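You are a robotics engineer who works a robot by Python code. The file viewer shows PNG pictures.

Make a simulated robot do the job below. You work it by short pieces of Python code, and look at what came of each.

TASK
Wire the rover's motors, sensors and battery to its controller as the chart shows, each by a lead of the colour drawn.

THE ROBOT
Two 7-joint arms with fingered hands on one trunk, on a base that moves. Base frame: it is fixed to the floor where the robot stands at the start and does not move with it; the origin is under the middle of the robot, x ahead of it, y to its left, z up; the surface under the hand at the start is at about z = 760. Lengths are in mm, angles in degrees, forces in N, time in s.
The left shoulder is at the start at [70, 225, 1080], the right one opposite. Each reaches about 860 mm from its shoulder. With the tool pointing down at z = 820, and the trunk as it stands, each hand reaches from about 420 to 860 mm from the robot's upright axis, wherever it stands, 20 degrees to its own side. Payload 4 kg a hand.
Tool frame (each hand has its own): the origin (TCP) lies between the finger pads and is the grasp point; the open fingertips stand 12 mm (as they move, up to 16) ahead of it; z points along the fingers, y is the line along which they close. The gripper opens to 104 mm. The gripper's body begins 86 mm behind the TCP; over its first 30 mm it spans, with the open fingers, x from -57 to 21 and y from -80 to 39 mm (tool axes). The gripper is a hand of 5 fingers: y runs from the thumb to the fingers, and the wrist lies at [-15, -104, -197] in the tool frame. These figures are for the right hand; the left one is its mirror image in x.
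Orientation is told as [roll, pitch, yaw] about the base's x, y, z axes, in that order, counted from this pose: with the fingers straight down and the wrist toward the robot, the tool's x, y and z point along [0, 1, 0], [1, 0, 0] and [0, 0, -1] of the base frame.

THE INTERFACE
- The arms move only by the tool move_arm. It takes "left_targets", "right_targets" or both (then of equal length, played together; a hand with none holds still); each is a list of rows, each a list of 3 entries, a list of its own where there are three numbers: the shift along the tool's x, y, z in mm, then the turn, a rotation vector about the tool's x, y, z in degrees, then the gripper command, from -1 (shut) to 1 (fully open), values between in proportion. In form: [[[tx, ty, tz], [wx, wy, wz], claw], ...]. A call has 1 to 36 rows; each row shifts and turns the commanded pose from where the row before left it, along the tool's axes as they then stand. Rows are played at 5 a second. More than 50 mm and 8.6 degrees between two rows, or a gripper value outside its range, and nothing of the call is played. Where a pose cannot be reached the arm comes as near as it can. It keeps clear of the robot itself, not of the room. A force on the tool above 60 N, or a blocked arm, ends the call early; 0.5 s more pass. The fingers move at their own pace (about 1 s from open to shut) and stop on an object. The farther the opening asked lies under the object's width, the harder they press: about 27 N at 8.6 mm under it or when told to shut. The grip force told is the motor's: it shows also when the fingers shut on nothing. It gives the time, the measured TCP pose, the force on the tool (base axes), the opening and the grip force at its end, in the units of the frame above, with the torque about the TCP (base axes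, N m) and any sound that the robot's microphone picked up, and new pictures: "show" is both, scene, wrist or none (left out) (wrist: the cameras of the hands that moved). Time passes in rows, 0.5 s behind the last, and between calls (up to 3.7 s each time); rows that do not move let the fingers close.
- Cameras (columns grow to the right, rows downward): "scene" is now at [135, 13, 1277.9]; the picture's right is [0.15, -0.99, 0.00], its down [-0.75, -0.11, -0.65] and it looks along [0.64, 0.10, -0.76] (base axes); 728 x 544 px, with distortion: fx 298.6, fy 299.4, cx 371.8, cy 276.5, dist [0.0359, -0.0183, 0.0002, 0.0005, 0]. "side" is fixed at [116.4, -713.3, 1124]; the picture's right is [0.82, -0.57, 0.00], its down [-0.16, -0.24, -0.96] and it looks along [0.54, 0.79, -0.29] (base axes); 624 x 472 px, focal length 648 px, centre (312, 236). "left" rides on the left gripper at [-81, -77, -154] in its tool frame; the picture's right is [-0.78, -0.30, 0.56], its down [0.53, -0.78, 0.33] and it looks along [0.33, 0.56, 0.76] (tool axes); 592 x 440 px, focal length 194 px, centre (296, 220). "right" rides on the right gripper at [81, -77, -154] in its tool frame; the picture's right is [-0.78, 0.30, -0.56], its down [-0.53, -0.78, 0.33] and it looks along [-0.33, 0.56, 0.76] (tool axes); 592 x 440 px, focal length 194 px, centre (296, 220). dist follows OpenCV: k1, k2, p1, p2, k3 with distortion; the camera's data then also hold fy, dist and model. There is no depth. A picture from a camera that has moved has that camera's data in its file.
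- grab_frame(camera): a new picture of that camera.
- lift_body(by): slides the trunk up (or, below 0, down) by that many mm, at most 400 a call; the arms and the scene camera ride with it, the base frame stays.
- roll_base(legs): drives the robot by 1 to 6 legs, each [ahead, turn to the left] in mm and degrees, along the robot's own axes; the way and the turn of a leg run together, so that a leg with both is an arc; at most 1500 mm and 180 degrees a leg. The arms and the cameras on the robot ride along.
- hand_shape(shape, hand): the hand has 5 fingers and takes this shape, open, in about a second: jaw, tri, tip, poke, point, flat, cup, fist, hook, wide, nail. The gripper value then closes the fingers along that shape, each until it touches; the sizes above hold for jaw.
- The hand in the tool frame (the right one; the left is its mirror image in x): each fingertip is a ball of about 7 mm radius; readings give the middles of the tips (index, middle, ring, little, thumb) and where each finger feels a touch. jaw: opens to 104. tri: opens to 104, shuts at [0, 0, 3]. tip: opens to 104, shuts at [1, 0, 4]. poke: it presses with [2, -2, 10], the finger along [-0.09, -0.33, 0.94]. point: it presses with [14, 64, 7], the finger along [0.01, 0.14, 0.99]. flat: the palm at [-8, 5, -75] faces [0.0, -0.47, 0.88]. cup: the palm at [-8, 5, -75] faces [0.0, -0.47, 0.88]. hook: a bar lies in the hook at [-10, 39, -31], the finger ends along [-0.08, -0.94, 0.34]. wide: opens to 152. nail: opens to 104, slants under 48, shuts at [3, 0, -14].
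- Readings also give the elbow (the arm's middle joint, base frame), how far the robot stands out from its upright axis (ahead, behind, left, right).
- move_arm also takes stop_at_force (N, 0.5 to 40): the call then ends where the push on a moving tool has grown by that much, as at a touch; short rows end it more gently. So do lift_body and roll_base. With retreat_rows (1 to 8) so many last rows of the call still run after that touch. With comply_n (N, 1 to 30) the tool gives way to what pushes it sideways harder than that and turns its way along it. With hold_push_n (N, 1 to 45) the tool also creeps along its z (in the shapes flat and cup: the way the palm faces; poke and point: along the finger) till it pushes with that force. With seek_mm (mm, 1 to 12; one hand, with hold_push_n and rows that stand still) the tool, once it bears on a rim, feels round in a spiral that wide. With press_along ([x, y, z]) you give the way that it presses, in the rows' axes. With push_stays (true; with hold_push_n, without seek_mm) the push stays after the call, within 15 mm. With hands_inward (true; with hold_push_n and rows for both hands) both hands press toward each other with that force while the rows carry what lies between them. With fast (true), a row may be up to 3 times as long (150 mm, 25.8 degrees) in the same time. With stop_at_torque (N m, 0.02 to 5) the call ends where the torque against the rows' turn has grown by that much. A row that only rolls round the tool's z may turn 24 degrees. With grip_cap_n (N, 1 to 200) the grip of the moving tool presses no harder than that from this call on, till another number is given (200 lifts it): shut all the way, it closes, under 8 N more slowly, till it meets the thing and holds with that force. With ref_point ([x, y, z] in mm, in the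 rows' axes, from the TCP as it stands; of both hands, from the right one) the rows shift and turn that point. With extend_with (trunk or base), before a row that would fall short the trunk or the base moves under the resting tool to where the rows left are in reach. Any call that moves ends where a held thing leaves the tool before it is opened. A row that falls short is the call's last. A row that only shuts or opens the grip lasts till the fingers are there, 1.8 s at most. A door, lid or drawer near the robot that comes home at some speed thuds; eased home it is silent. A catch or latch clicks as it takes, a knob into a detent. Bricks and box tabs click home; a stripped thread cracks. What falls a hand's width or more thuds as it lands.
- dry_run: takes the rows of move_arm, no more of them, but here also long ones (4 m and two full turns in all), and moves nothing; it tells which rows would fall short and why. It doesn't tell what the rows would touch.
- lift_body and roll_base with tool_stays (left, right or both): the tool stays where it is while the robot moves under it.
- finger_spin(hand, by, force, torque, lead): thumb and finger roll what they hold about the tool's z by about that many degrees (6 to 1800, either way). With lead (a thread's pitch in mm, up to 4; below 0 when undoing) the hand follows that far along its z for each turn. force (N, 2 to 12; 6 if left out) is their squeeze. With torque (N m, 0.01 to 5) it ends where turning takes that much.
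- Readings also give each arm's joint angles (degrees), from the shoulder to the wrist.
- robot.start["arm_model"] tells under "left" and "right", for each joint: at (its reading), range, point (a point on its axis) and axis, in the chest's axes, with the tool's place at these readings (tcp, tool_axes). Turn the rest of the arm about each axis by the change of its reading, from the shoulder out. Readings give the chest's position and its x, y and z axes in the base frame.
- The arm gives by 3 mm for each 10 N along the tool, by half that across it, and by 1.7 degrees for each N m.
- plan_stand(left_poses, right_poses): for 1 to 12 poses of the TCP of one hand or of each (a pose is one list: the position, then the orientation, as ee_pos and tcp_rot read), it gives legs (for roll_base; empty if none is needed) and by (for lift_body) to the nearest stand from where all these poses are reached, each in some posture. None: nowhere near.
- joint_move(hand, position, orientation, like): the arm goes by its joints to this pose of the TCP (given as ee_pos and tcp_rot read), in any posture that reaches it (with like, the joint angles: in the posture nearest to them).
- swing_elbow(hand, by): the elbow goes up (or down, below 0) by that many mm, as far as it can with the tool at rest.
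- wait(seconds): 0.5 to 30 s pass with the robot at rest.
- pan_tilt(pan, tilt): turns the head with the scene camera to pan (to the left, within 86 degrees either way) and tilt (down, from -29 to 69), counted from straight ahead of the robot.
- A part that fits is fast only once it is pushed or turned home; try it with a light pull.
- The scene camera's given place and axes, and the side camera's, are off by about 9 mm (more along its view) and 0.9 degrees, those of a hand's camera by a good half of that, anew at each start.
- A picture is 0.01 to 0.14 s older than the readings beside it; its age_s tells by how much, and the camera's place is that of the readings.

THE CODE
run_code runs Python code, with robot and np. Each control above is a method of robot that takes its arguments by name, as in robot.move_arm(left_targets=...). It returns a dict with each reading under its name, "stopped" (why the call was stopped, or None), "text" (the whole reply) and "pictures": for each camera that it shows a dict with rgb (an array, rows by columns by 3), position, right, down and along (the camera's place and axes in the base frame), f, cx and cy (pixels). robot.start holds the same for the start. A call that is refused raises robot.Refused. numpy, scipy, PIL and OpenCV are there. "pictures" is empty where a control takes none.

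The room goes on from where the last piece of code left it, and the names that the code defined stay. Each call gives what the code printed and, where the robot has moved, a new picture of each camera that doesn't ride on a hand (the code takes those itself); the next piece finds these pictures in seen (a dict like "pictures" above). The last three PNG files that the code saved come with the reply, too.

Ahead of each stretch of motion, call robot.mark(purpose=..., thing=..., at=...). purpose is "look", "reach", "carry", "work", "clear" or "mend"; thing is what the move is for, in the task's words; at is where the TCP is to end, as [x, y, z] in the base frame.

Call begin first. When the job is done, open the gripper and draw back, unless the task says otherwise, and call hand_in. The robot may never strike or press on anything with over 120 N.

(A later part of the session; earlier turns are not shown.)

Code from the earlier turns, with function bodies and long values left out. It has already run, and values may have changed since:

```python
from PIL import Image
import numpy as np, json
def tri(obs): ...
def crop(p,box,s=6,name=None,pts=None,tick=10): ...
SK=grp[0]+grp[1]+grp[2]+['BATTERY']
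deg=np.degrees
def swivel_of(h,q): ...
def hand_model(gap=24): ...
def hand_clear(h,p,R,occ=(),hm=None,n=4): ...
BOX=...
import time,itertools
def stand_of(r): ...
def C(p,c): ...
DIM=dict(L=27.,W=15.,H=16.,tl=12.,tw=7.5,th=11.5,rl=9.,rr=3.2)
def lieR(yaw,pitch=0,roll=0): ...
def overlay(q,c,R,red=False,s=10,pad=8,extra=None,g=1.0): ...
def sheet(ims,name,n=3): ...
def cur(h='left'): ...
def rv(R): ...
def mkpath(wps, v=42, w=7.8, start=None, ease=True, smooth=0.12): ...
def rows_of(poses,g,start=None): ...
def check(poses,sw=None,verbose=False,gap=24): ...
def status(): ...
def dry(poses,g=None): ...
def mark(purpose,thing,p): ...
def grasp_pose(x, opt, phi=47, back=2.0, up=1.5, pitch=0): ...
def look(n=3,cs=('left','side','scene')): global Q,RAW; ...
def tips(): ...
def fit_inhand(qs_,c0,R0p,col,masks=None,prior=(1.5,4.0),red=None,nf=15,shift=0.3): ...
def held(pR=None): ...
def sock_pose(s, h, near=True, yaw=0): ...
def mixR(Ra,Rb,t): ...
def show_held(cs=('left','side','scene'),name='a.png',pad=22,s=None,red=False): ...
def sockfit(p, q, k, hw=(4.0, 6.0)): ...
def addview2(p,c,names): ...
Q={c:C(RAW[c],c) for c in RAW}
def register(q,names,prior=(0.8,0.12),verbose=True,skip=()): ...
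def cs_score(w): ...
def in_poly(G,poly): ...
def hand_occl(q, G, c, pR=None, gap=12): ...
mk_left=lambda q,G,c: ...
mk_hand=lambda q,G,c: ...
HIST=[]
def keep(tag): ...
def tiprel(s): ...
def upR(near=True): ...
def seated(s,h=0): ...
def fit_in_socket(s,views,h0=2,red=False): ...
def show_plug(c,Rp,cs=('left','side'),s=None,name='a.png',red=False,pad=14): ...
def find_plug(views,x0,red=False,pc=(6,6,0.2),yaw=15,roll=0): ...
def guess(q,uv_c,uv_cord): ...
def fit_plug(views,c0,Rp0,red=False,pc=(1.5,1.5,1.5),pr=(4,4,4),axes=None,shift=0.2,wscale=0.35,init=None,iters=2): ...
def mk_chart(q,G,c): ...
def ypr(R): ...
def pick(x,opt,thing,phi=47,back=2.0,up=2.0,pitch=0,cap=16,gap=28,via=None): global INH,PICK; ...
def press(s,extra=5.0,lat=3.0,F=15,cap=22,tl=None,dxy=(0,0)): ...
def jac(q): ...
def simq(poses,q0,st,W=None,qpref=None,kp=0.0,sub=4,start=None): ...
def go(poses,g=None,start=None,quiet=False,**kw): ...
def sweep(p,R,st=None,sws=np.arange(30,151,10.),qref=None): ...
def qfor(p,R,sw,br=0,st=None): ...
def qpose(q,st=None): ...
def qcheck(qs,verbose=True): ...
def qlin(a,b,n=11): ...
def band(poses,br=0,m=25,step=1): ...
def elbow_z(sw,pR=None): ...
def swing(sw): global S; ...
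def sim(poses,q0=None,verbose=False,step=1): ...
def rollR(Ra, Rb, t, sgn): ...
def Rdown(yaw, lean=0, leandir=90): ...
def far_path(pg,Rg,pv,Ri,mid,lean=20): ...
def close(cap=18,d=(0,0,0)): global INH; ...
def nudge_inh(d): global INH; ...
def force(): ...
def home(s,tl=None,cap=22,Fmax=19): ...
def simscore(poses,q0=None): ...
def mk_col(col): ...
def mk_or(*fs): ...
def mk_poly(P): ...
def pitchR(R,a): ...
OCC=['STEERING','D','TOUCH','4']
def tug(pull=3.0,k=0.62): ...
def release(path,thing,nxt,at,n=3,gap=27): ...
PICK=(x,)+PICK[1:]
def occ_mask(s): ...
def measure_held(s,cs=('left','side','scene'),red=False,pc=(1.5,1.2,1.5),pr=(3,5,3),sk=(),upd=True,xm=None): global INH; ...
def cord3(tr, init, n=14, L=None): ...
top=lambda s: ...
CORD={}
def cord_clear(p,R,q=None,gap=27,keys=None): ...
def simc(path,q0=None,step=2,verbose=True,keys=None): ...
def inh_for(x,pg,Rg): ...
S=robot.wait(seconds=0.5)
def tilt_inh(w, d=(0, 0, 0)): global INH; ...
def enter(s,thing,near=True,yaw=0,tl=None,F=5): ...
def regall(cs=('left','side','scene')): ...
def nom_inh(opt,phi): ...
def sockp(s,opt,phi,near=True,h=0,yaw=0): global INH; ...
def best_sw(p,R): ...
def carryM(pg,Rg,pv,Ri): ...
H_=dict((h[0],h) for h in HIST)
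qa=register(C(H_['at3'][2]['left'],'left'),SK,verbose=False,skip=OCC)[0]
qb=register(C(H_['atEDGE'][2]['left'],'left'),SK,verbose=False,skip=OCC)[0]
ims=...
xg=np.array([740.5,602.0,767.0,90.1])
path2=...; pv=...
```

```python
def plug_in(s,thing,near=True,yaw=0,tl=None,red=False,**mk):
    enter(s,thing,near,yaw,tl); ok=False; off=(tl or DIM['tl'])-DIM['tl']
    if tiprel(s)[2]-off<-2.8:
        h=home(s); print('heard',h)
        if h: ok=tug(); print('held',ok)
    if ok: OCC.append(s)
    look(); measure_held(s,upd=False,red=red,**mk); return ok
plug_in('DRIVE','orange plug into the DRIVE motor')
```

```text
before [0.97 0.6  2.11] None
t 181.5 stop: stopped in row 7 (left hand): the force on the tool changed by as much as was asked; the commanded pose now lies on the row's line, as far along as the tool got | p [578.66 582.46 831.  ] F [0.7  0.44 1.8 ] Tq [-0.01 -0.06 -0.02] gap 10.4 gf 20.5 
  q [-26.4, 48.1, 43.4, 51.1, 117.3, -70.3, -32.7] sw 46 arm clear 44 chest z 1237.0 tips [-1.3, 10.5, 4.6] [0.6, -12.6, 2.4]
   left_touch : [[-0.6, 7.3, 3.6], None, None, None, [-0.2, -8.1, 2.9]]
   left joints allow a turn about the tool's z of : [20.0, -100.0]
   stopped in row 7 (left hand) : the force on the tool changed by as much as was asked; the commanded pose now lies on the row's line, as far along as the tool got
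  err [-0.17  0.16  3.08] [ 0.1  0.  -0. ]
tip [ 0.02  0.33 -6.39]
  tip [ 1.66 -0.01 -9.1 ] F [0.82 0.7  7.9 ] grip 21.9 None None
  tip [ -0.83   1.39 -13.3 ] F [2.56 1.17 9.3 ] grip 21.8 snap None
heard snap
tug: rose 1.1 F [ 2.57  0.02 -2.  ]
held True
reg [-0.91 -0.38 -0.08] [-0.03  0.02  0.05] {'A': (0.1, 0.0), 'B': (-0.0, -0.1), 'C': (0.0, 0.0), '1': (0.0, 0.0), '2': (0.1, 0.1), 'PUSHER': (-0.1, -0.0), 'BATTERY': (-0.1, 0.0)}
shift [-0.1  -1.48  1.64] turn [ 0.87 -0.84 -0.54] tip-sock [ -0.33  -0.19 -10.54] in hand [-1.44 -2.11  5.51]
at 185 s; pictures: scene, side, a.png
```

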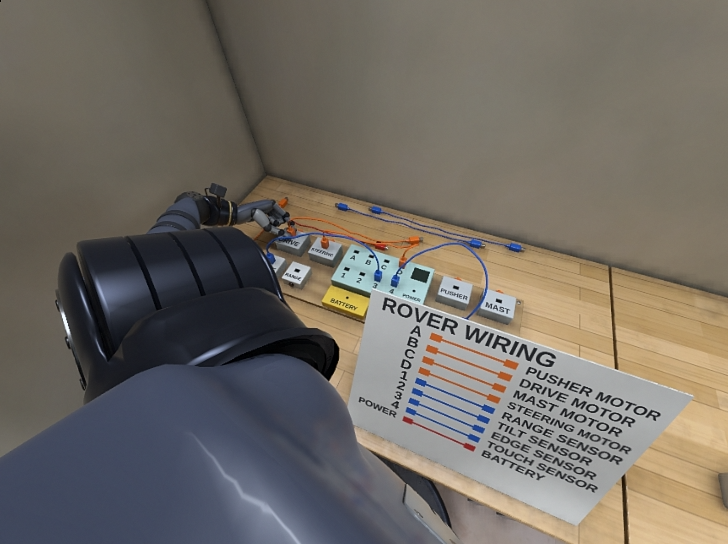

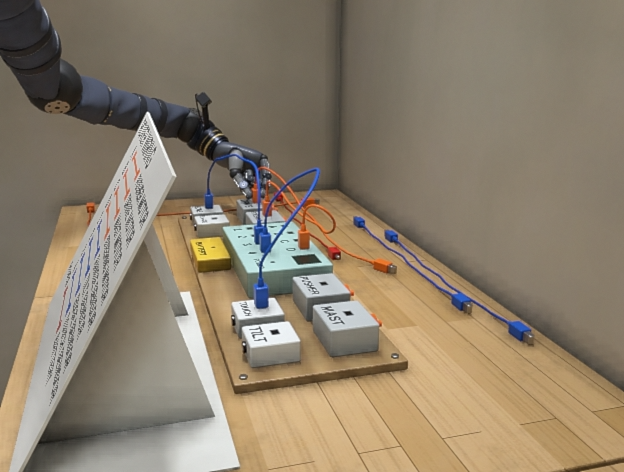

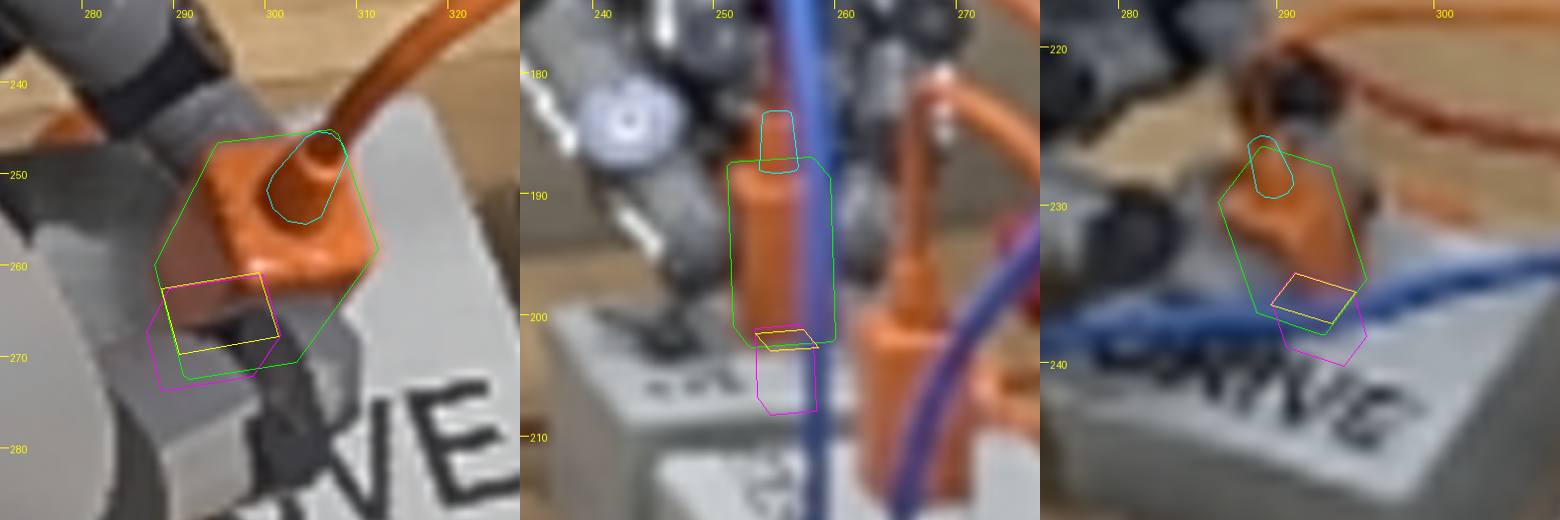

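```python
look(n=6); regall(); keep('atDRIVE')
crop(Q['side'],(240,150,420,290),8).save('b.png'); crop(Q['scene'],(275,205,435,280),9).save('c.png')
X,r=tri([(Q['side'],(382,265.5)),(Q['scene'],(413.5,240))]); print(X,r)
x0=guess(Q['scene'],(413.5,240),(402,242.5)); x0[:2]=X[:2]; print(x0)
c,Rp=fit_plug([(Q['side'],None),(Q['left'],None),(Q['scene'],None)],np.r_[x0[:2],767.5],lieR(x0[3]),pc=(4,4,1),pr=(15,3,15)); print(c,ypr(Rp))
show_plug(c,Rp,cs=('left','side','scene'))
```

```text
[720.62 274.03 768.  ] [array([-0.07,  0.06]), array([ 0.02, -0.05])]
[720.62 274.03 767.   -52.55]
[721.21 274.35 768.36] [-59.37   2.41   5.03]
at 185 s; pictures: b.png, c.png, a.png
```

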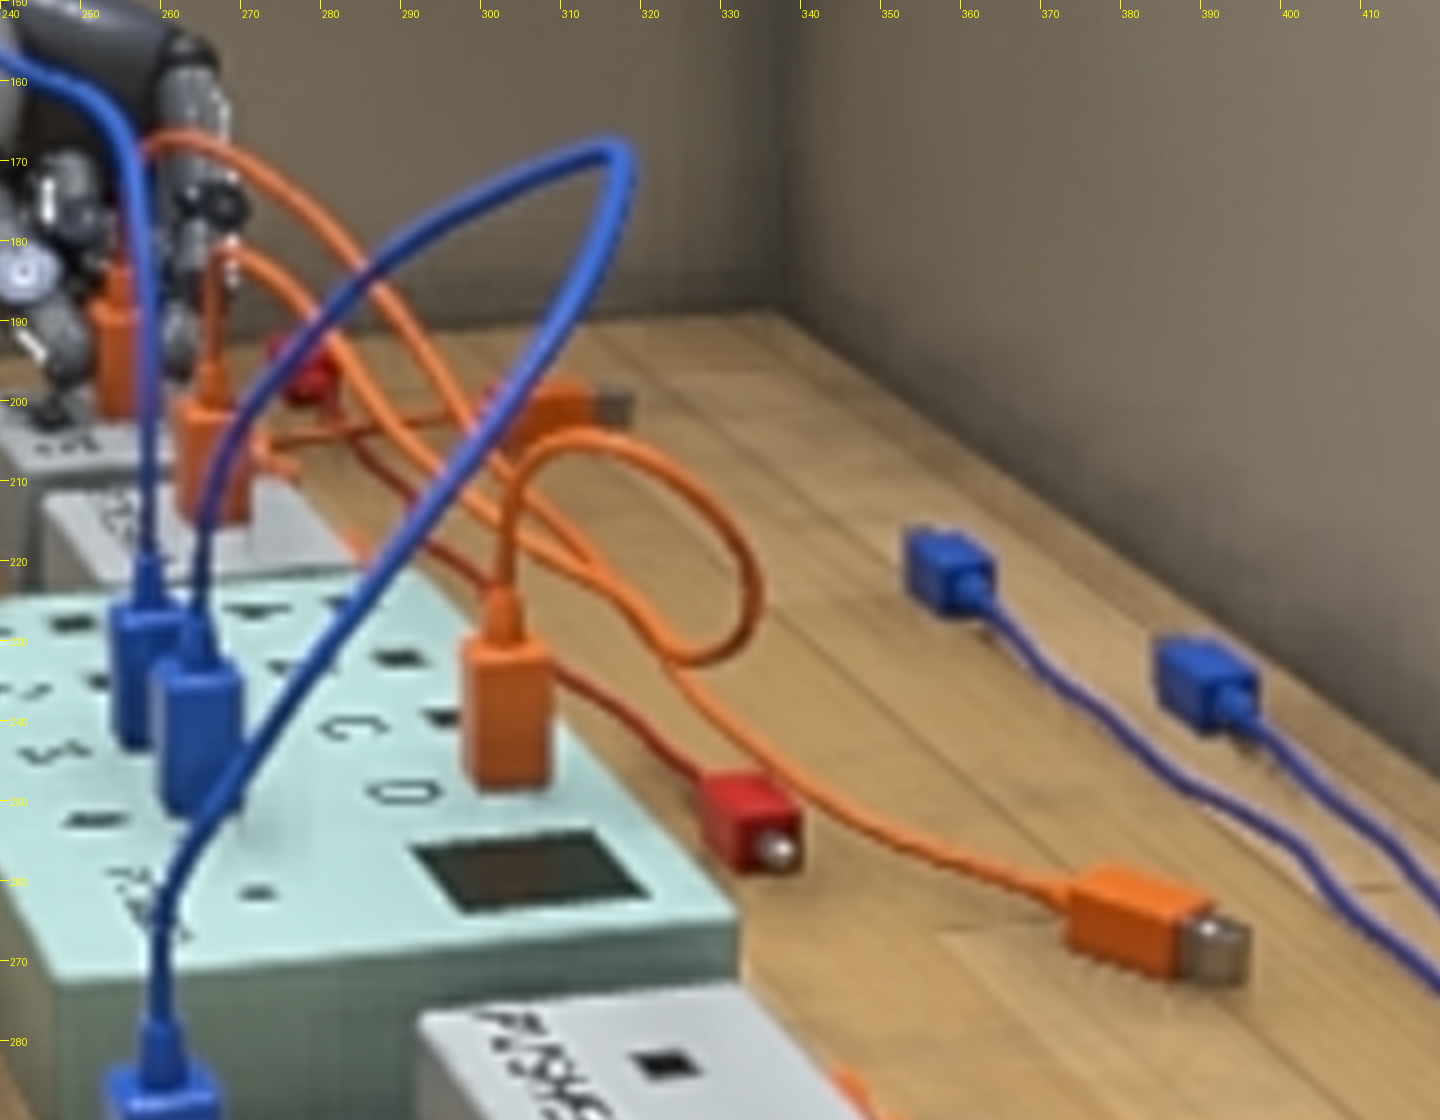

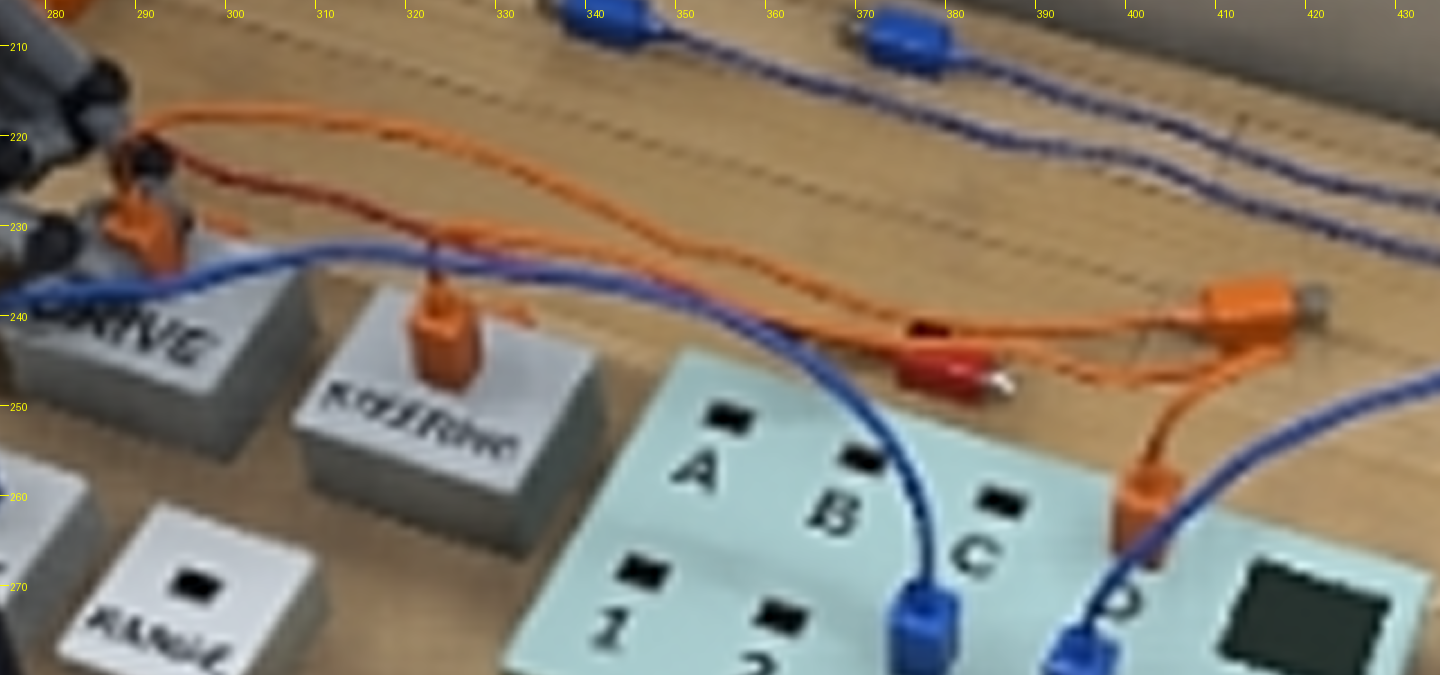

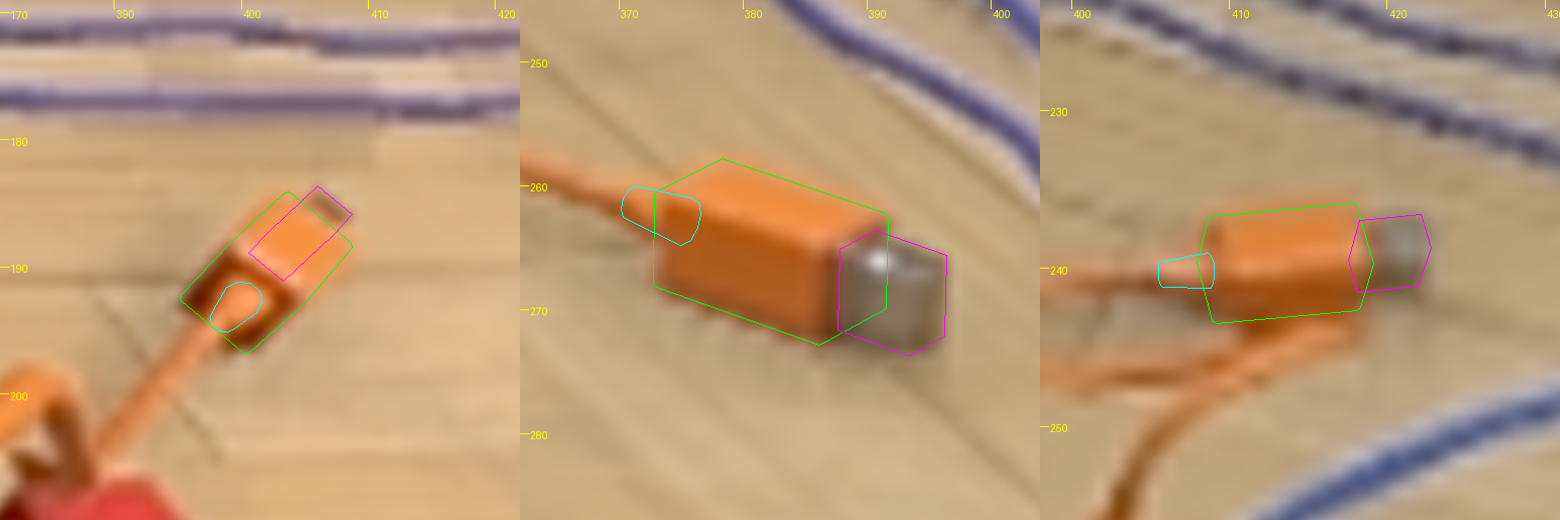

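```python
xR=np.array([721.1,274.3,767.4,-59.0])
CORD['DRIVE']=cord3([(Q['side'],[(255,178),(257,170),(262,167),(270,170),(280,178),(290,190),(299,203),(312,218),(323,232),(334,244),(348,254),(362,259),(370,261.5)]),
 (Q['scene'],[(289,221),(294,218.3),(305,217.5),(320,219.5),(335,225),(350,232),(362,236),(374,241),(388,242),(402,241)])],
 [top('DRIVE'),(580,560,885),(610,500,860),(650,420,800),(685,340,768),xR[:3]-lieR(xR[3])[:,0]*23])
print(CORD['DRIVE'][::6].round())
BOX['RR']=(np.array([666.3,352,767.]),np.array([7.5,23,7.]))
print(list(BOX.items())[:2])
for opt,phi in ((2,47),(2,52),(2,56),(1,47),(1,52)):
    pg,Rg=grasp_pose(xR,opt,phi); pb,Rb=sockp('B',opt,phi)
    print(opt,phi,'pick',hand_clear('left',pg,Rg,OCC,hand_model(27),3),cord_clear(pg,Rg),best_sw(pg,Rg)); print('     B',hand_clear('left',pb,Rb,OCC,hand_model(22),3),cord_clear(pb,Rb),best_sw(pb,Rb))
pg,Rg=grasp_pose(xR,2,50); sweep(pg,Rg,sws=np.arange(30,121,15.)); sweep(*sockp('B',2,50),sws=np.arange(30,121,15.))
```

```text
cord length 372 cost 2.3
[[577. 578. 845.]
 [576. 569. 870.]
 [580. 547. 883.]
 [587. 521. 886.]
 [598. 497. 880.]
 [609. 476. 867.]
 [619. 457. 852.]
 [628. 439. 835.]
 [639. 420. 819.]
 [651. 400. 805.]
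 [660. 380. 790.]
 [671. 358. 778.]
 [685. 337. 770.]
 [699. 314. 769.]]
[('table', (array([ 547.5, -550. ,  730. ]), array([ 352.5, 1450. ,   30. ]))), ('board', (array([528.5, 304. , 760.5]), array([ 99. , 336. ,  10.5])))]
2 47 pick [(6.9, 'curled', 'RR'), (7.6, 'curled', 'table'), (11.1, 'fingers', 'table')] [(-31, '3', 'wrist'), (-8, 'D', 'flange'), (-1, 'DRIVE', 'curled'), (43, '4', 'wrist')] (30, 130)
     B [(9.1, 'tips', 'ctl'), (16.3, 'fingers', 'ctl'), (24.8, 'fingers', 'plugD')] [(-5, '4', 'flange'), (0, 'D', 'palm'), (23, '3', 'fingers'), (60, 'DRIVE', 'tips')] (30, 120)
2 52 pick [(9.9, 'curled', 'RR'), (11.7, 'fingers', 'table'), (13.3, 'curled', 'table')] [(-27, '3', 'wrist'), (-1, 'D', 'palm'), (4, 'DRIVE', 'curled'), (39, '4', 'wrist')] (30, 100)
     B [(9.1, 'tips', 'ctl'), (15.4, 'fingers', 'ctl'), (19.6, 'fingers', 'plugD')] [(-16, '4', 'flange'), (-9, 'D', 'palm'), (24, '3', 'fingers'), (60, 'DRIVE', 'tips')] (30, 120)
2 56 pick [(12.2, 'fingers', 'table'), (13.1, 'curled', 'RR'), (17.7, 'curled', 'table')] [(-18, '3', 'wrist'), (6, 'D', 'palm'), (9, 'DRIVE', 'curled'), (36, '4', 'wrist')] (30, 110)
     B [(9.1, 'tips', 'ctl'), (14.7, 'fingers', 'ctl'), (14.7, 'palm', 'plugD')] [(-23, '4', 'flange'), (-15, 'D', 'palm'), (24, '3', 'fingers'), (60, 'DRIVE', 'tips')] (30, 120)
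1 47 pick [(9.7, 'fingers', 'table'), (32.1, 'curled', 'table'), (33.7, 'fingers', 'RR')] [(16, 'DRIVE', 'fingers'), (21, 'D', 'palm'), (123, '3', 'palm'), (132, '4', 'palm')] out
     B [(9.1, 'tips', 'ctl'), (10.6, 'curled', 'ctl'), (15.0, 'palm', 'plugSTEERING')] [(-31, '3', 'flange'), (-11, 'D', 'palm'), (-5, 'DRIVE', 'palm'), (88, '4', 'tips')] (30, 120)
1 52 pick [(10.5, 'fingers', 'table'), (30.8, 'wrist', 'back'), (33.5, 'curled', 'table')] [(17, 'DRIVE', 'fingers'), (24, 'D', 'palm'), (125, '3', 'palm'), (132, '4', 'palm')] out
     B [(5.1, 'curled', 'ctl'), (5.2, 'palm', 'plugSTEERING'), (9.1, 'tips', 'ctl')] [(-35, '3', 'flange'), (-15, 'D', 'palm'), (-8, 'DRIVE', 'palm'), (88, '4', 'tips')] (30, 120)
  sw 30 room 103 body 82 [ -1.  29.   4.  85.  12. -36.  77.] [-168.   36. -103.]
  sw 45 room 103 body 101 [ -1.  39.  -8.  85.   8. -34.  94.] [-172.   34.  -86.]
  sw 60 room 103 body 118 [  3.  48. -21.  85.   3. -33. 113.] [-177.   33.  -67.]
  sw 75 room 103 body 130 [ 11.  57. -39.  85.  -2. -33. 132.] [178.  33. -48.]
  sw 90 room 103 body 137 [ 26.  63. -64.  85.  -7. -34. 151.] [173.  34. -29.]
  sw 105 room 103 body 139 [ 48.  65. -95.  85. -11. -36. 169.] [169.  36. -11.]
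  sw 120 room 103 body 138 [  69.   61. -125.   85.  -14.  -38. -174.] [166.  38.   6.]
  sw 30 room 9 body 70 [  1.  25. -13. 105. -35. -96.  20.] [ 145.   96. -160.]
  sw 45 room 24 body 93 [   5.   36.  -25.  105.  -24. -102.   31.] [ 156.  102. -149.]
  sw 60 room 33 body 111 [  13.   46.  -40.  105.  -13. -106.   43.] [ 167.  106. -137.]
  sw 75 room 40 body 123 [  27.   53.  -60.  105.   -0. -108.   55.] [ 180.  108. -125.]
  sw 90 room 48 body 129 [  46.   57.  -85.  105.   12. -106.   68.] [-168.  106. -112.]
  sw 105 room 55 body 130 [  67.   55. -112.  105.   24. -103.   80.] [-156.  103. -100.]
  sw 120 room 60 body 126 [  82.   49. -134.  105.   34.  -97.   91.] [-146.   97.  -89.]
at 185 s; pictures: none, as the robot has not moved
```

```python
pg,Rg=grasp_pose(xR,2,48); p,R=cur()
path1=mkpath([(p-R[:,2]*16+[0,0,10],R),(p+[8,18,65],mixR(R,Rg,0.05)),((660,540,945),mixR(R,Rg,0.3)),((715,400,935),mixR(R,Rg,0.75)),(pg+[3,15,105],mixR(R,Rg,0.98)),(pg+[0,0,55],Rg)])
qs=simc(path1,step=3); dry(path1)
pv,Ri=sockp('B',2,48,h=24)
path2=mkpath([(pg+[0,0,35],Rg),(pg+[-10,10,125],mixR(Rg,Ri,0.3)),((650,325,935),mixR(Rg,Ri,0.7)),((590,345,905),mixR(Rg,Ri,0.97)),(pv+[-3,0,18],Ri),(pv,Ri)],start=(pg,Rg),v=36)
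qs2=simc(path2,simq([(pg,Rg)],qs[-1],stand_of(S))[-1],keys=['3','4','D'])
```

```text
n=14 room 29@1 body 107 joint 24(j1)@7 hand (5.7, 'tips', 'plugDRIVE')@0 max dq 27 end sw 45 [ -3.  42.  -3.  94.  13. -40.  93.]
cords (-6, '3', 'wrist') @ 13
  0 [578. 595. 843.] sw 46 [-27.  49.  45.  50. 118. -72. -33.] (5.7, 'tips', 'plugDRIVE') (15, 'DRIVE', 'tips')
  3 [631. 571. 934.] sw 50 [-37.  53.  51.  69. 115. -60. -10.] (70.1, 'wrist', 'lwall') (52, 'DRIVE', 'tips')
  6 [694. 475. 942.] sw 63 [-39.  61.  38.  87.  99. -34.  23.] (111.7, 'curled', 'back') (90, 'DRIVE', 'tips')
  9 [719. 360. 924.] sw 64 [-21.  63.  13. 100.  42. -34.  85.] (91.5, 'tips', 'back') (84, '3', 'wrist')
  12 [720. 281. 845.] sw 46 [ -3.  44.  -2.  96.  15. -42.  92.] (73.0, 'curled', 'RR') (11, '3', 'wrist')
  13 [719. 278. 826.] sw 45 [ -3.  42.  -3.  94.  13. -40.  93.] (54.2, 'curled', 'RR') (-6, '3', 'wrist')
every row is in reach
n=16 room 34@14 body 101 joint 2(j6)@13 hand (21.0, 'curled', 'RR')@0 max dq 10 end sw 69 [  21.   53.  -49.  110.   -2. -109.   50.]
cords (-31, '3', 'wrist') @ 0
  0 [719. 278. 791.] sw 43 [ -2.  39.  -4.  88.  10. -35.  92.] (21.0, 'curled', 'RR') (-31, '3', 'wrist')
  2 [717. 280. 849.] sw 49 [  1.  47.  -7.  98.  14. -52.  88.] (86.6, 'flange', 'plugD') (38, '3', 'wrist')
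  4 [710. 287. 892.] sw 53 [  9.  53. -12. 104.  18. -69.  80.] (98.2, 'curled', 'back') (66, 'D', 'tips')
  6 [696. 298. 915.] sw 56 [ 16.  56. -18. 107.  19. -81.  71.] (102.4, 'tips', 'plugD') (75, 'D', 'tips')
  8 [671. 314. 931.] sw 60 [ 20.  58. -24. 111.  17. -93.  63.] (100.0, 'tips', 'plugD') (80, 'D', 'tips')
  10 [641. 329. 934.] sw 63 [  23.   58.  -31.  114.   13. -103.   56.] (97.3, 'tips', 'plugD') (57, '4', 'cam')
  12 [601. 341. 918.] sw 67 [  23.   58.  -40.  118.    6. -111.   51.] (80.2, 'wrist', 'chart') (34, '4', 'cam')
  14 [586. 347. 869.] sw 69 [  22.   54.  -48.  112.   -1. -111.   49.] (42.7, 'fingers', 'plug3') (17, '4', 'palm')
  15 [589. 347. 854.] sw 69 [  21.   53.  -49.  110.   -2. -109.   50.] (33.1, 'tips', 'ctl') (7, '4', 'palm')
at 185 s; pictures: scene, side
```

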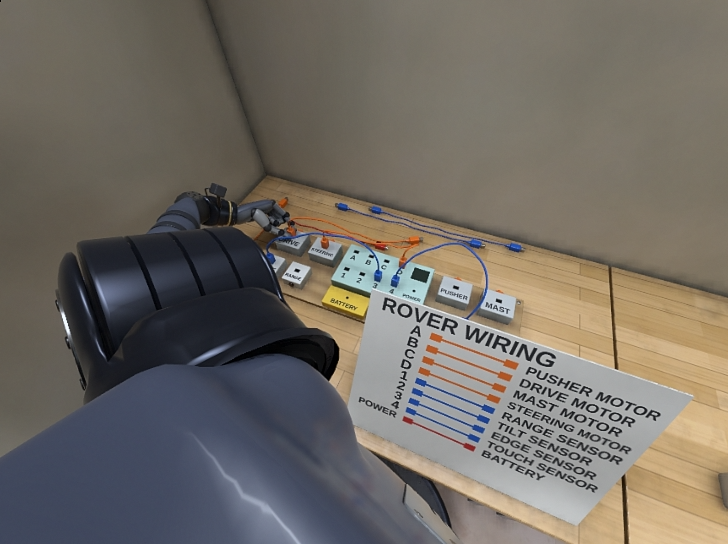

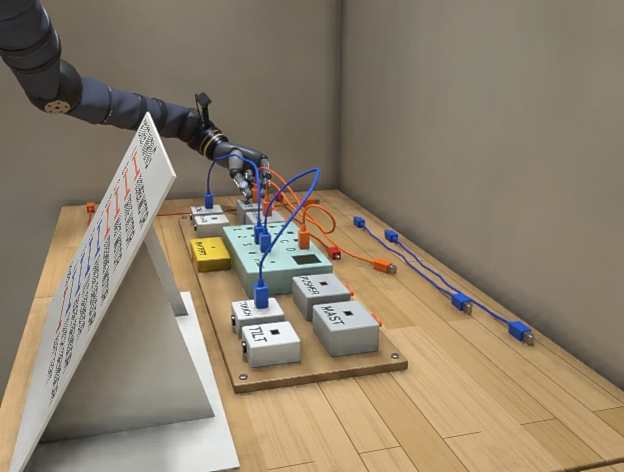

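```python
pg,Rg=grasp_pose(xR,2,46); p,R=cur()
best=None
for f1,f2 in itertools.product((0.1,0.3,0.5,0.7),(0.3,0.5,0.75,0.95)):
    if f2<f1: continue
    pa=mkpath([(p-R[:,2]*16+[0,0,10],R),(p+[8,18,65],mixR(R,Rg,0.05)),((660,540,945),mixR(R,Rg,f1)),((715,400,935),mixR(R,Rg,f2)),(pg+[3,15,105],mixR(R,Rg,0.6+0.4*f2)),(pg+[0,0,55],Rg)],v=38)
    qs=simq(pa,S['left_joint angles'],stand_of(S)); dq=np.abs(np.diff(qs,axis=0)).max(); print(f1,f2,len(pa),dq.round(),round(deg(swivel_of('left',qs[-1]))),qs[:,0].min().round())
    if best is None or dq<best[0]: best=(dq,pa)
path1=best[1]; qs=simc(path1,step=3)
release(path1,'orange plug in the DRIVE motor','other plug of the orange lead (for B)',pg)
look(); regall(('side','scene'))
x1=find_plug([(Q['side'],mk_or(mk_col('O'),mk_hand)),(Q['left'],mk_left)],xR); print(x1)
show_plug(x1[:3],lieR(x1[3]))
```

```text
0.1 0.3 15 31.0 37 -34.0
0.1 0.5 15 25.0 39 -34.0
0.1 0.75 15 30.0 41 -40.0
0.1 0.95 15 37.0 43 -41.0
0.3 0.3 15 33.0 38 -36.0
0.3 0.5 15 26.0 39 -36.0
0.3 0.75 15 27.0 41 -41.0
0.3 0.95 15 31.0 43 -45.0
0.5 0.5 15 26.0 39 -41.0
0.5 0.75 15 23.0 41 -43.0
0.5 0.95 15 25.0 43 -47.0
0.7 0.75 15 17.0 42 -47.0
0.7 0.95 15 21.0 43 -49.0
n=15 room 29@1 body 102 joint 19(j1)@5 hand (4.9, 'tips', 'plugDRIVE')@0 max dq 17 end sw 42 [ -4.  39.  -0.  94.  13. -38.  90.]
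cords (-12, '3', 'wrist') @ 14
  0 [578. 594. 842.] sw 46 [-27.  49.  45.  49. 118. -72. -33.] (4.9, 'tips', 'plugDRIVE') (15, 'DRIVE', 'tips')
  3 [623. 578. 929.] sw 51 [-41.  50.  53.  75. 112. -54.  -5.] (77.9, 'wrist', 'lwall') (46, 'DRIVE', 'tips')
  6 [687. 493. 943.] sw 66 [-47.  60.  42.  91.  92. -29.  33.] (123.0, 'tips', 'back') (84, 'DRIVE', 'tips')
  9 [716. 387. 933.] sw 69 [-30.  66.  20.  98.  53. -27.  77.] (93.5, 'tips', 'back') (90, '3', 'wrist')
  12 [722. 293. 876.] sw 49 [ -6.  48.   2.  98.  24. -40.  88.] (88.3, 'tips', 'back') (33, '3', 'wrist')
  14 [719. 278. 826.] sw 42 [ -4.  39.  -0.  94.  13. -38.  90.] (52.0, 'curled', 'RR') (-12, '3', 'wrist')
t 190.0 stop: None | p [721.09 279.18 825.2 ] F [ 0.13 -0.06  0.7 ] Tq [0.03 0.03 0.02] gap 27.3 gf 0.0 
  q [-3.8, 39.7, -0.5, 93.2, 14.1, -37.7, 89.9] sw 42 arm clear 125 chest z 1235.4 tips [-0.2, 21.1, 3.2] [1.0, -21.8, 2.0]
   left joints allow a turn about the tool's z of : [340.0, -170.0]
  err [ 2.2   1.2  -1.07] [-0.09 -0.05 -0.11]
[722.72 277.6  767.09 -61.74]
at 190 s; pictures: scene, side, a.png
```

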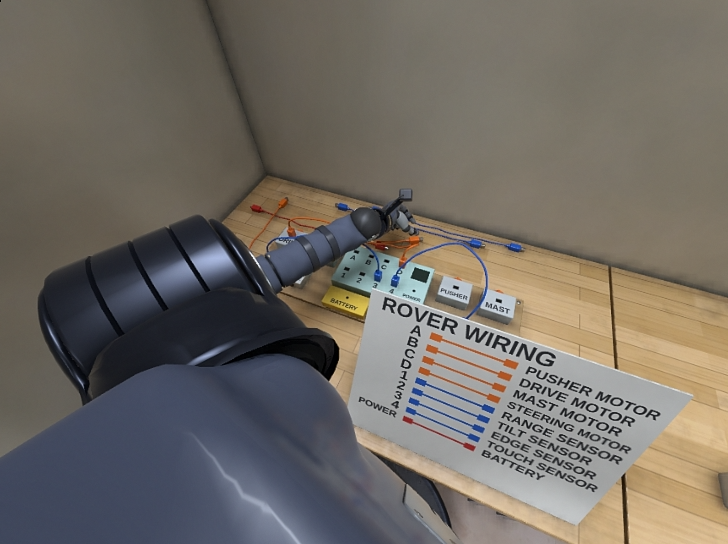

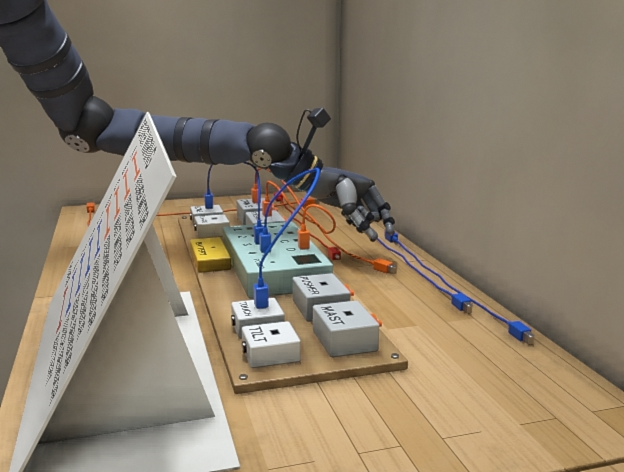

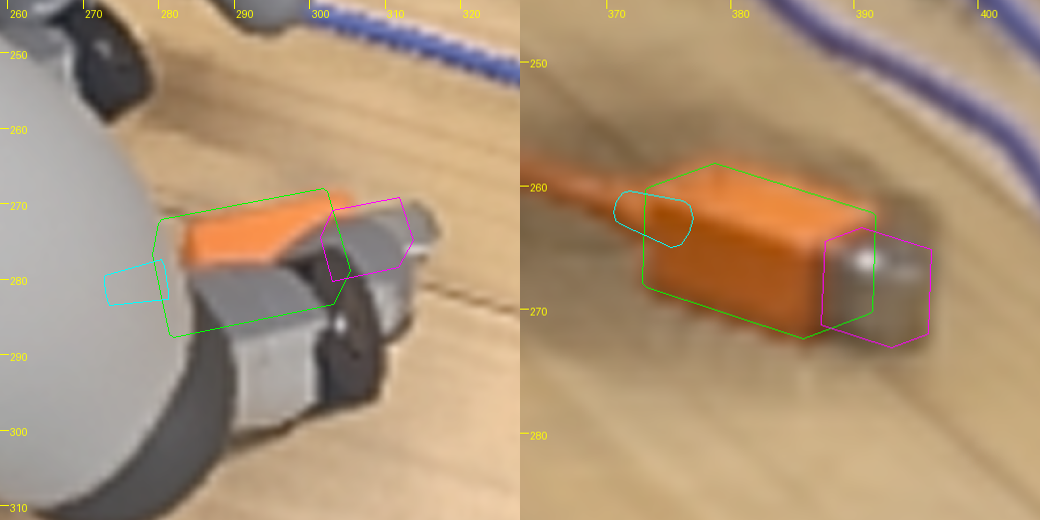

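```python
pick(xR+[0.2,0.3,0,-0.5],2,'other plug of the orange lead (for B)',phi=46,gap=27,up=2.0)
if not S['stopped'] or cur()[0][2]<PICK[2][2]+3:
    close(18)
    look(); show_held()
    pg,Rg=cur(); pv,Ri=sock_pose('B',24)
    path2=mkpath([(pg+[0,0,35],Rg),(pg+[-8,12,115],mixR(Rg,Ri,0.25)),((650,330,920),mixR(Rg,Ri,0.6)),((592,347,897),mixR(Rg,Ri,0.88)),(pv+[-4,0,16],mixR(Rg,Ri,0.98)),(pv,Ri)],v=36)
    qs2=simc(path2,step=2,keys=['3','4','D']); dry(path2)
```

```text
[(6.9, 'curled', 'RR'), (7.0, 'curled', 'table'), (11.3, 'flange', 'ctl'), (11.4, 'fingers', 'table')]
above: err [-1.67  0.09  1.23] None
t 192.3 stop: None | p [719.28 277.94 772.1 ] F [-0.73 -0.03  1.  ] Tq [-0.03  0.02 -0.02] gap 27.4 gf 0.0 
  q [-2.3, 36.2, -3.4, 84.0, 10.8, -29.4, 89.6] sw 41 arm clear 93 chest z 1235.9 tips [-0.2, 21.1, 3.2] [-0.2, -20.9, 2.8]
   left_touch : [None, None, None, None, [5.9, -23.1, 10.9]]
   left joints allow a turn about the tool's z of : [110.0, -150.0]
  err [ 0.83 -0.39  0.33] [-0.09 -0.05 -0.21]
t 194.2 stop: None | p [719.22 277.82 772.3 ] F [0.57 0.51 2.2 ] Tq [-0.    0.03 -0.02] gap 5.3 gf 7.7 
  q [-2.3, 36.2, -3.4, 84.0, 10.8, -29.4, 89.6] sw 41 arm clear 93 chest z 1235.9 tips [-0.8, 10.7, 5.3] [0.8, -13.2, 3.2]
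   left_mean force : [-0.14, -0.06, 1.29]
   left_touch : [[0.4, 7.0, 4.6], None, None, None, [0.1, -9.8, 4.7]]
   right_mean force : [-0.08, -0.02, 0.01]
   left joints allow a turn about the tool's z of : [110.0, -150.0]
  err [-0.06 -0.13  0.2 ] [0. 0. 0.]
in hand [-0.03 -1.3   5.46]
n=15 room 34@13 body 99 joint 6(j6)@13 hand (20.3, 'curled', 'RR')@0 max dq 10 end sw 68 [  19.   53.  -45.  111.   -2. -107.   49.]
cords (-35, '3', 'wrist') @ 0
  0 [719. 278. 792.] sw 42 [ -3.  38.  -3.  88.  12. -32.  90.] (20.3, 'curled', 'RR') (-35, '3', 'wrist')
  2 [717. 281. 852.] sw 48 [ -0.  46.  -5.  99.  16. -50.  86.] (89.0, 'curled', 'RR') (36, '3', 'wrist')
  4 [709. 292. 891.] sw 54 [  6.  53. -10. 104.  20. -65.  79.] (99.0, 'curled', 'back') (66, 'D', 'tips')
  6 [685. 311. 911.] sw 58 [  9.  58. -14. 109.  20. -78.  73.] (94.8, 'tips', 'plugD') (74, 'D', 'tips')
  8 [652. 329. 920.] sw 63 [ 12.  62. -20. 115.  19. -89.  67.] (89.6, 'tips', 'plugD') (76, 'D', 'tips')
  10 [616. 341. 913.] sw 66 [ 14.  61. -28. 119.  13. -99.  60.] (85.1, 'tips', 'plugD') (48, '4', 'cam')
  12 [590. 347. 893.] sw 67 [  17.   58.  -38.  118.    5. -107.   53.] (60.6, 'tips', 'plug3') (24, '3', 'fingers')
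  14 [589. 348. 854.] sw 68 [  19.   53.  -45.  111.   -2. -107.   49.] (32.7, 'tips', 'ctl') (9, 'D', 'tips')
  14 [589. 348. 854.] sw 68 [  19.   53.  -45.  111.   -2. -107.   49.] (32.7, 'tips', 'ctl') (9, 'D', 'tips')
every row is in reach
at 194 s; pictures: scene, side, a.png
```

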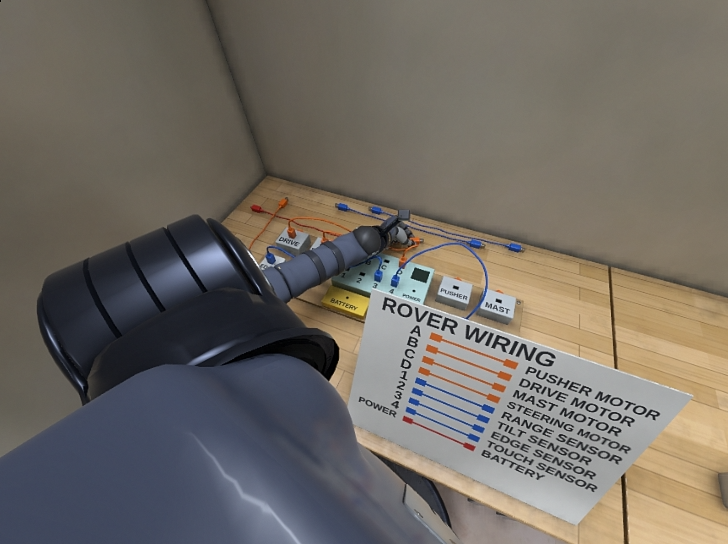

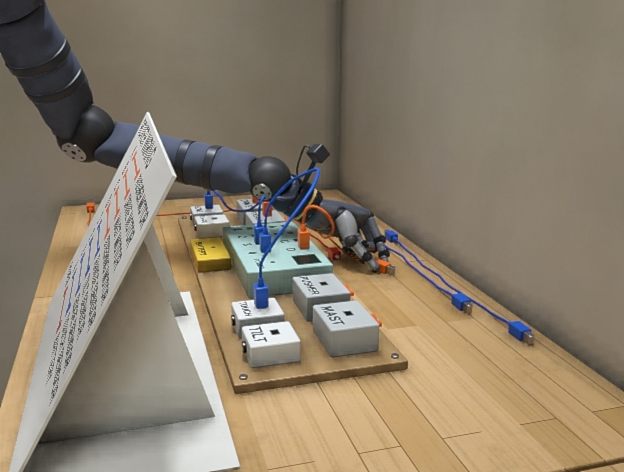

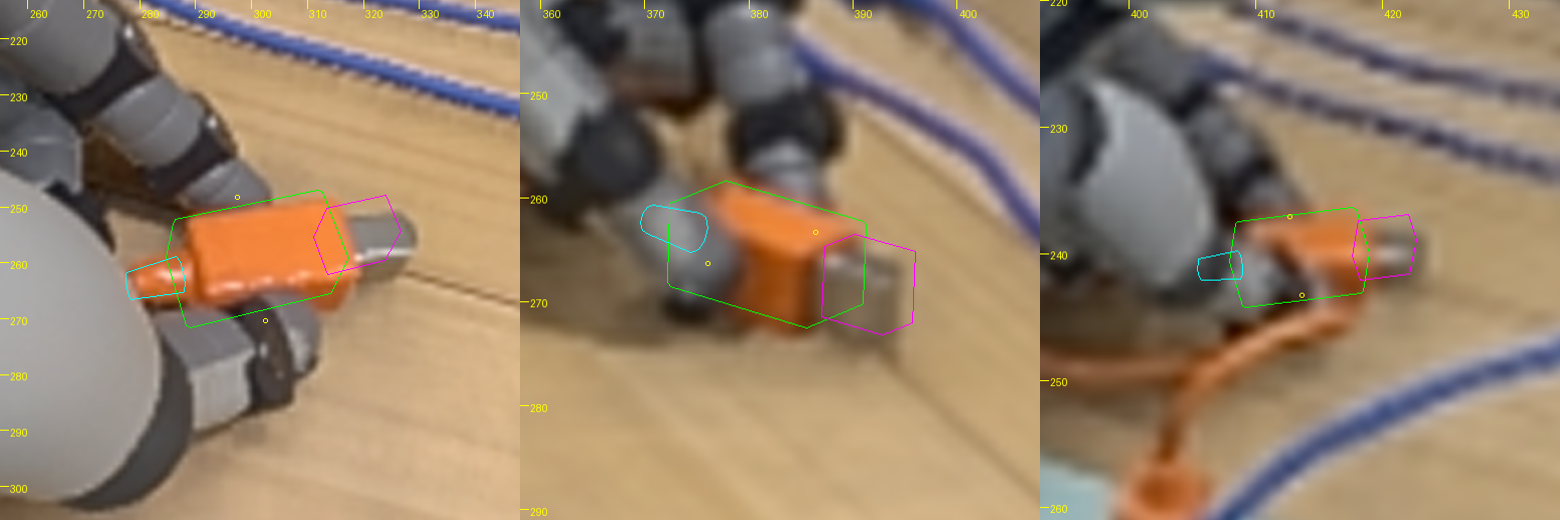

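```python
c0,Rp0=held(); c,Rp=fit_plug([(Q['side'],mk_hand),(Q['left'],mk_left)],c0,Rp0,pc=(2,2,1),pr=(6,4,6)); p,R=cur(); print(R.T@(c-p),deg(rv(Rp@Rp0.T)))
INH=(R.T@((c+c0)/2-p),R.T@mixR(Rp0,Rp,0.5))
pg,Rg=cur(); pv,Ri=sock_pose('B',24)
path2=mkpath([(pg+[0,0,35],Rg),(pg+[-8,12,115],mixR(Rg,Ri,0.25)),((650,330,920),mixR(Rg,Ri,0.6)),((592,347,897),mixR(Rg,Ri,0.88)),(pv+[-4,0,16],mixR(Rg,Ri,0.98)),(pv,Ri)],v=36)
sim(path2)
mark('carry','orange plug to socket B',pv)
go(path2,grip_cap_n=20)
look(); measure_held('B')
Image.fromarray(RAW['left']['rgb'].astype(np.uint8)).resize((1184,880),Image.LANCZOS).save('c.png')
```

```text
[-1.47 -2.6   5.95] [ 4.13  2.89 -3.  ]
n=14 room 33@12 body 100 joint 8(j6)@12 hand (21.0, 'curled', 'RR')@0 max dq 10 end sw 68 [  17.   54.  -43.  112.   -2. -106.   51.]
t 197.5 stop: None | p [589.22 348.12 855.3 ] F [-0.35 -0.22 -0.4 ] Tq [ 0.03 -0.01  0.05] gap 4.2 gf 8.7 
  q [16.7, 53.7, -42.6, 112.0, -2.3, -106.0, 49.8] sw 67 arm clear 35 chest z 1235.4 tips [-0.8, 10.7, 5.3] [0.5, -14.3, 3.4]
   left_touch : [[-0.1, 6.5, 5.0], None, None, None, [-0.8, -9.2, 4.2]]
   left joints allow a turn about the tool's z of : [240.0, -170.0]
  err [-0.33 -0.16  0.7 ] [ 0.41  0.39 -0.03]
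reg [-1.18  0.06  0.13] [-0.04 -0.07  0.16] {'A': (-0.0, 0.2), 'C': (0.1, 0.4), 'POWER': (0.2, -0.1), 'RANGE': (-0.0, 0.0), 'BATTERY': (-0.2, -0.1)}
shift [ 0.57 -0.92 -1.44] turn [-4.29  2.53  3.13] tip-sock [-1.05 -2.8  11.88] in hand [-2.41 -1.4   6.12]
at 197 s; pictures: scene, side, a.png, c.png
```

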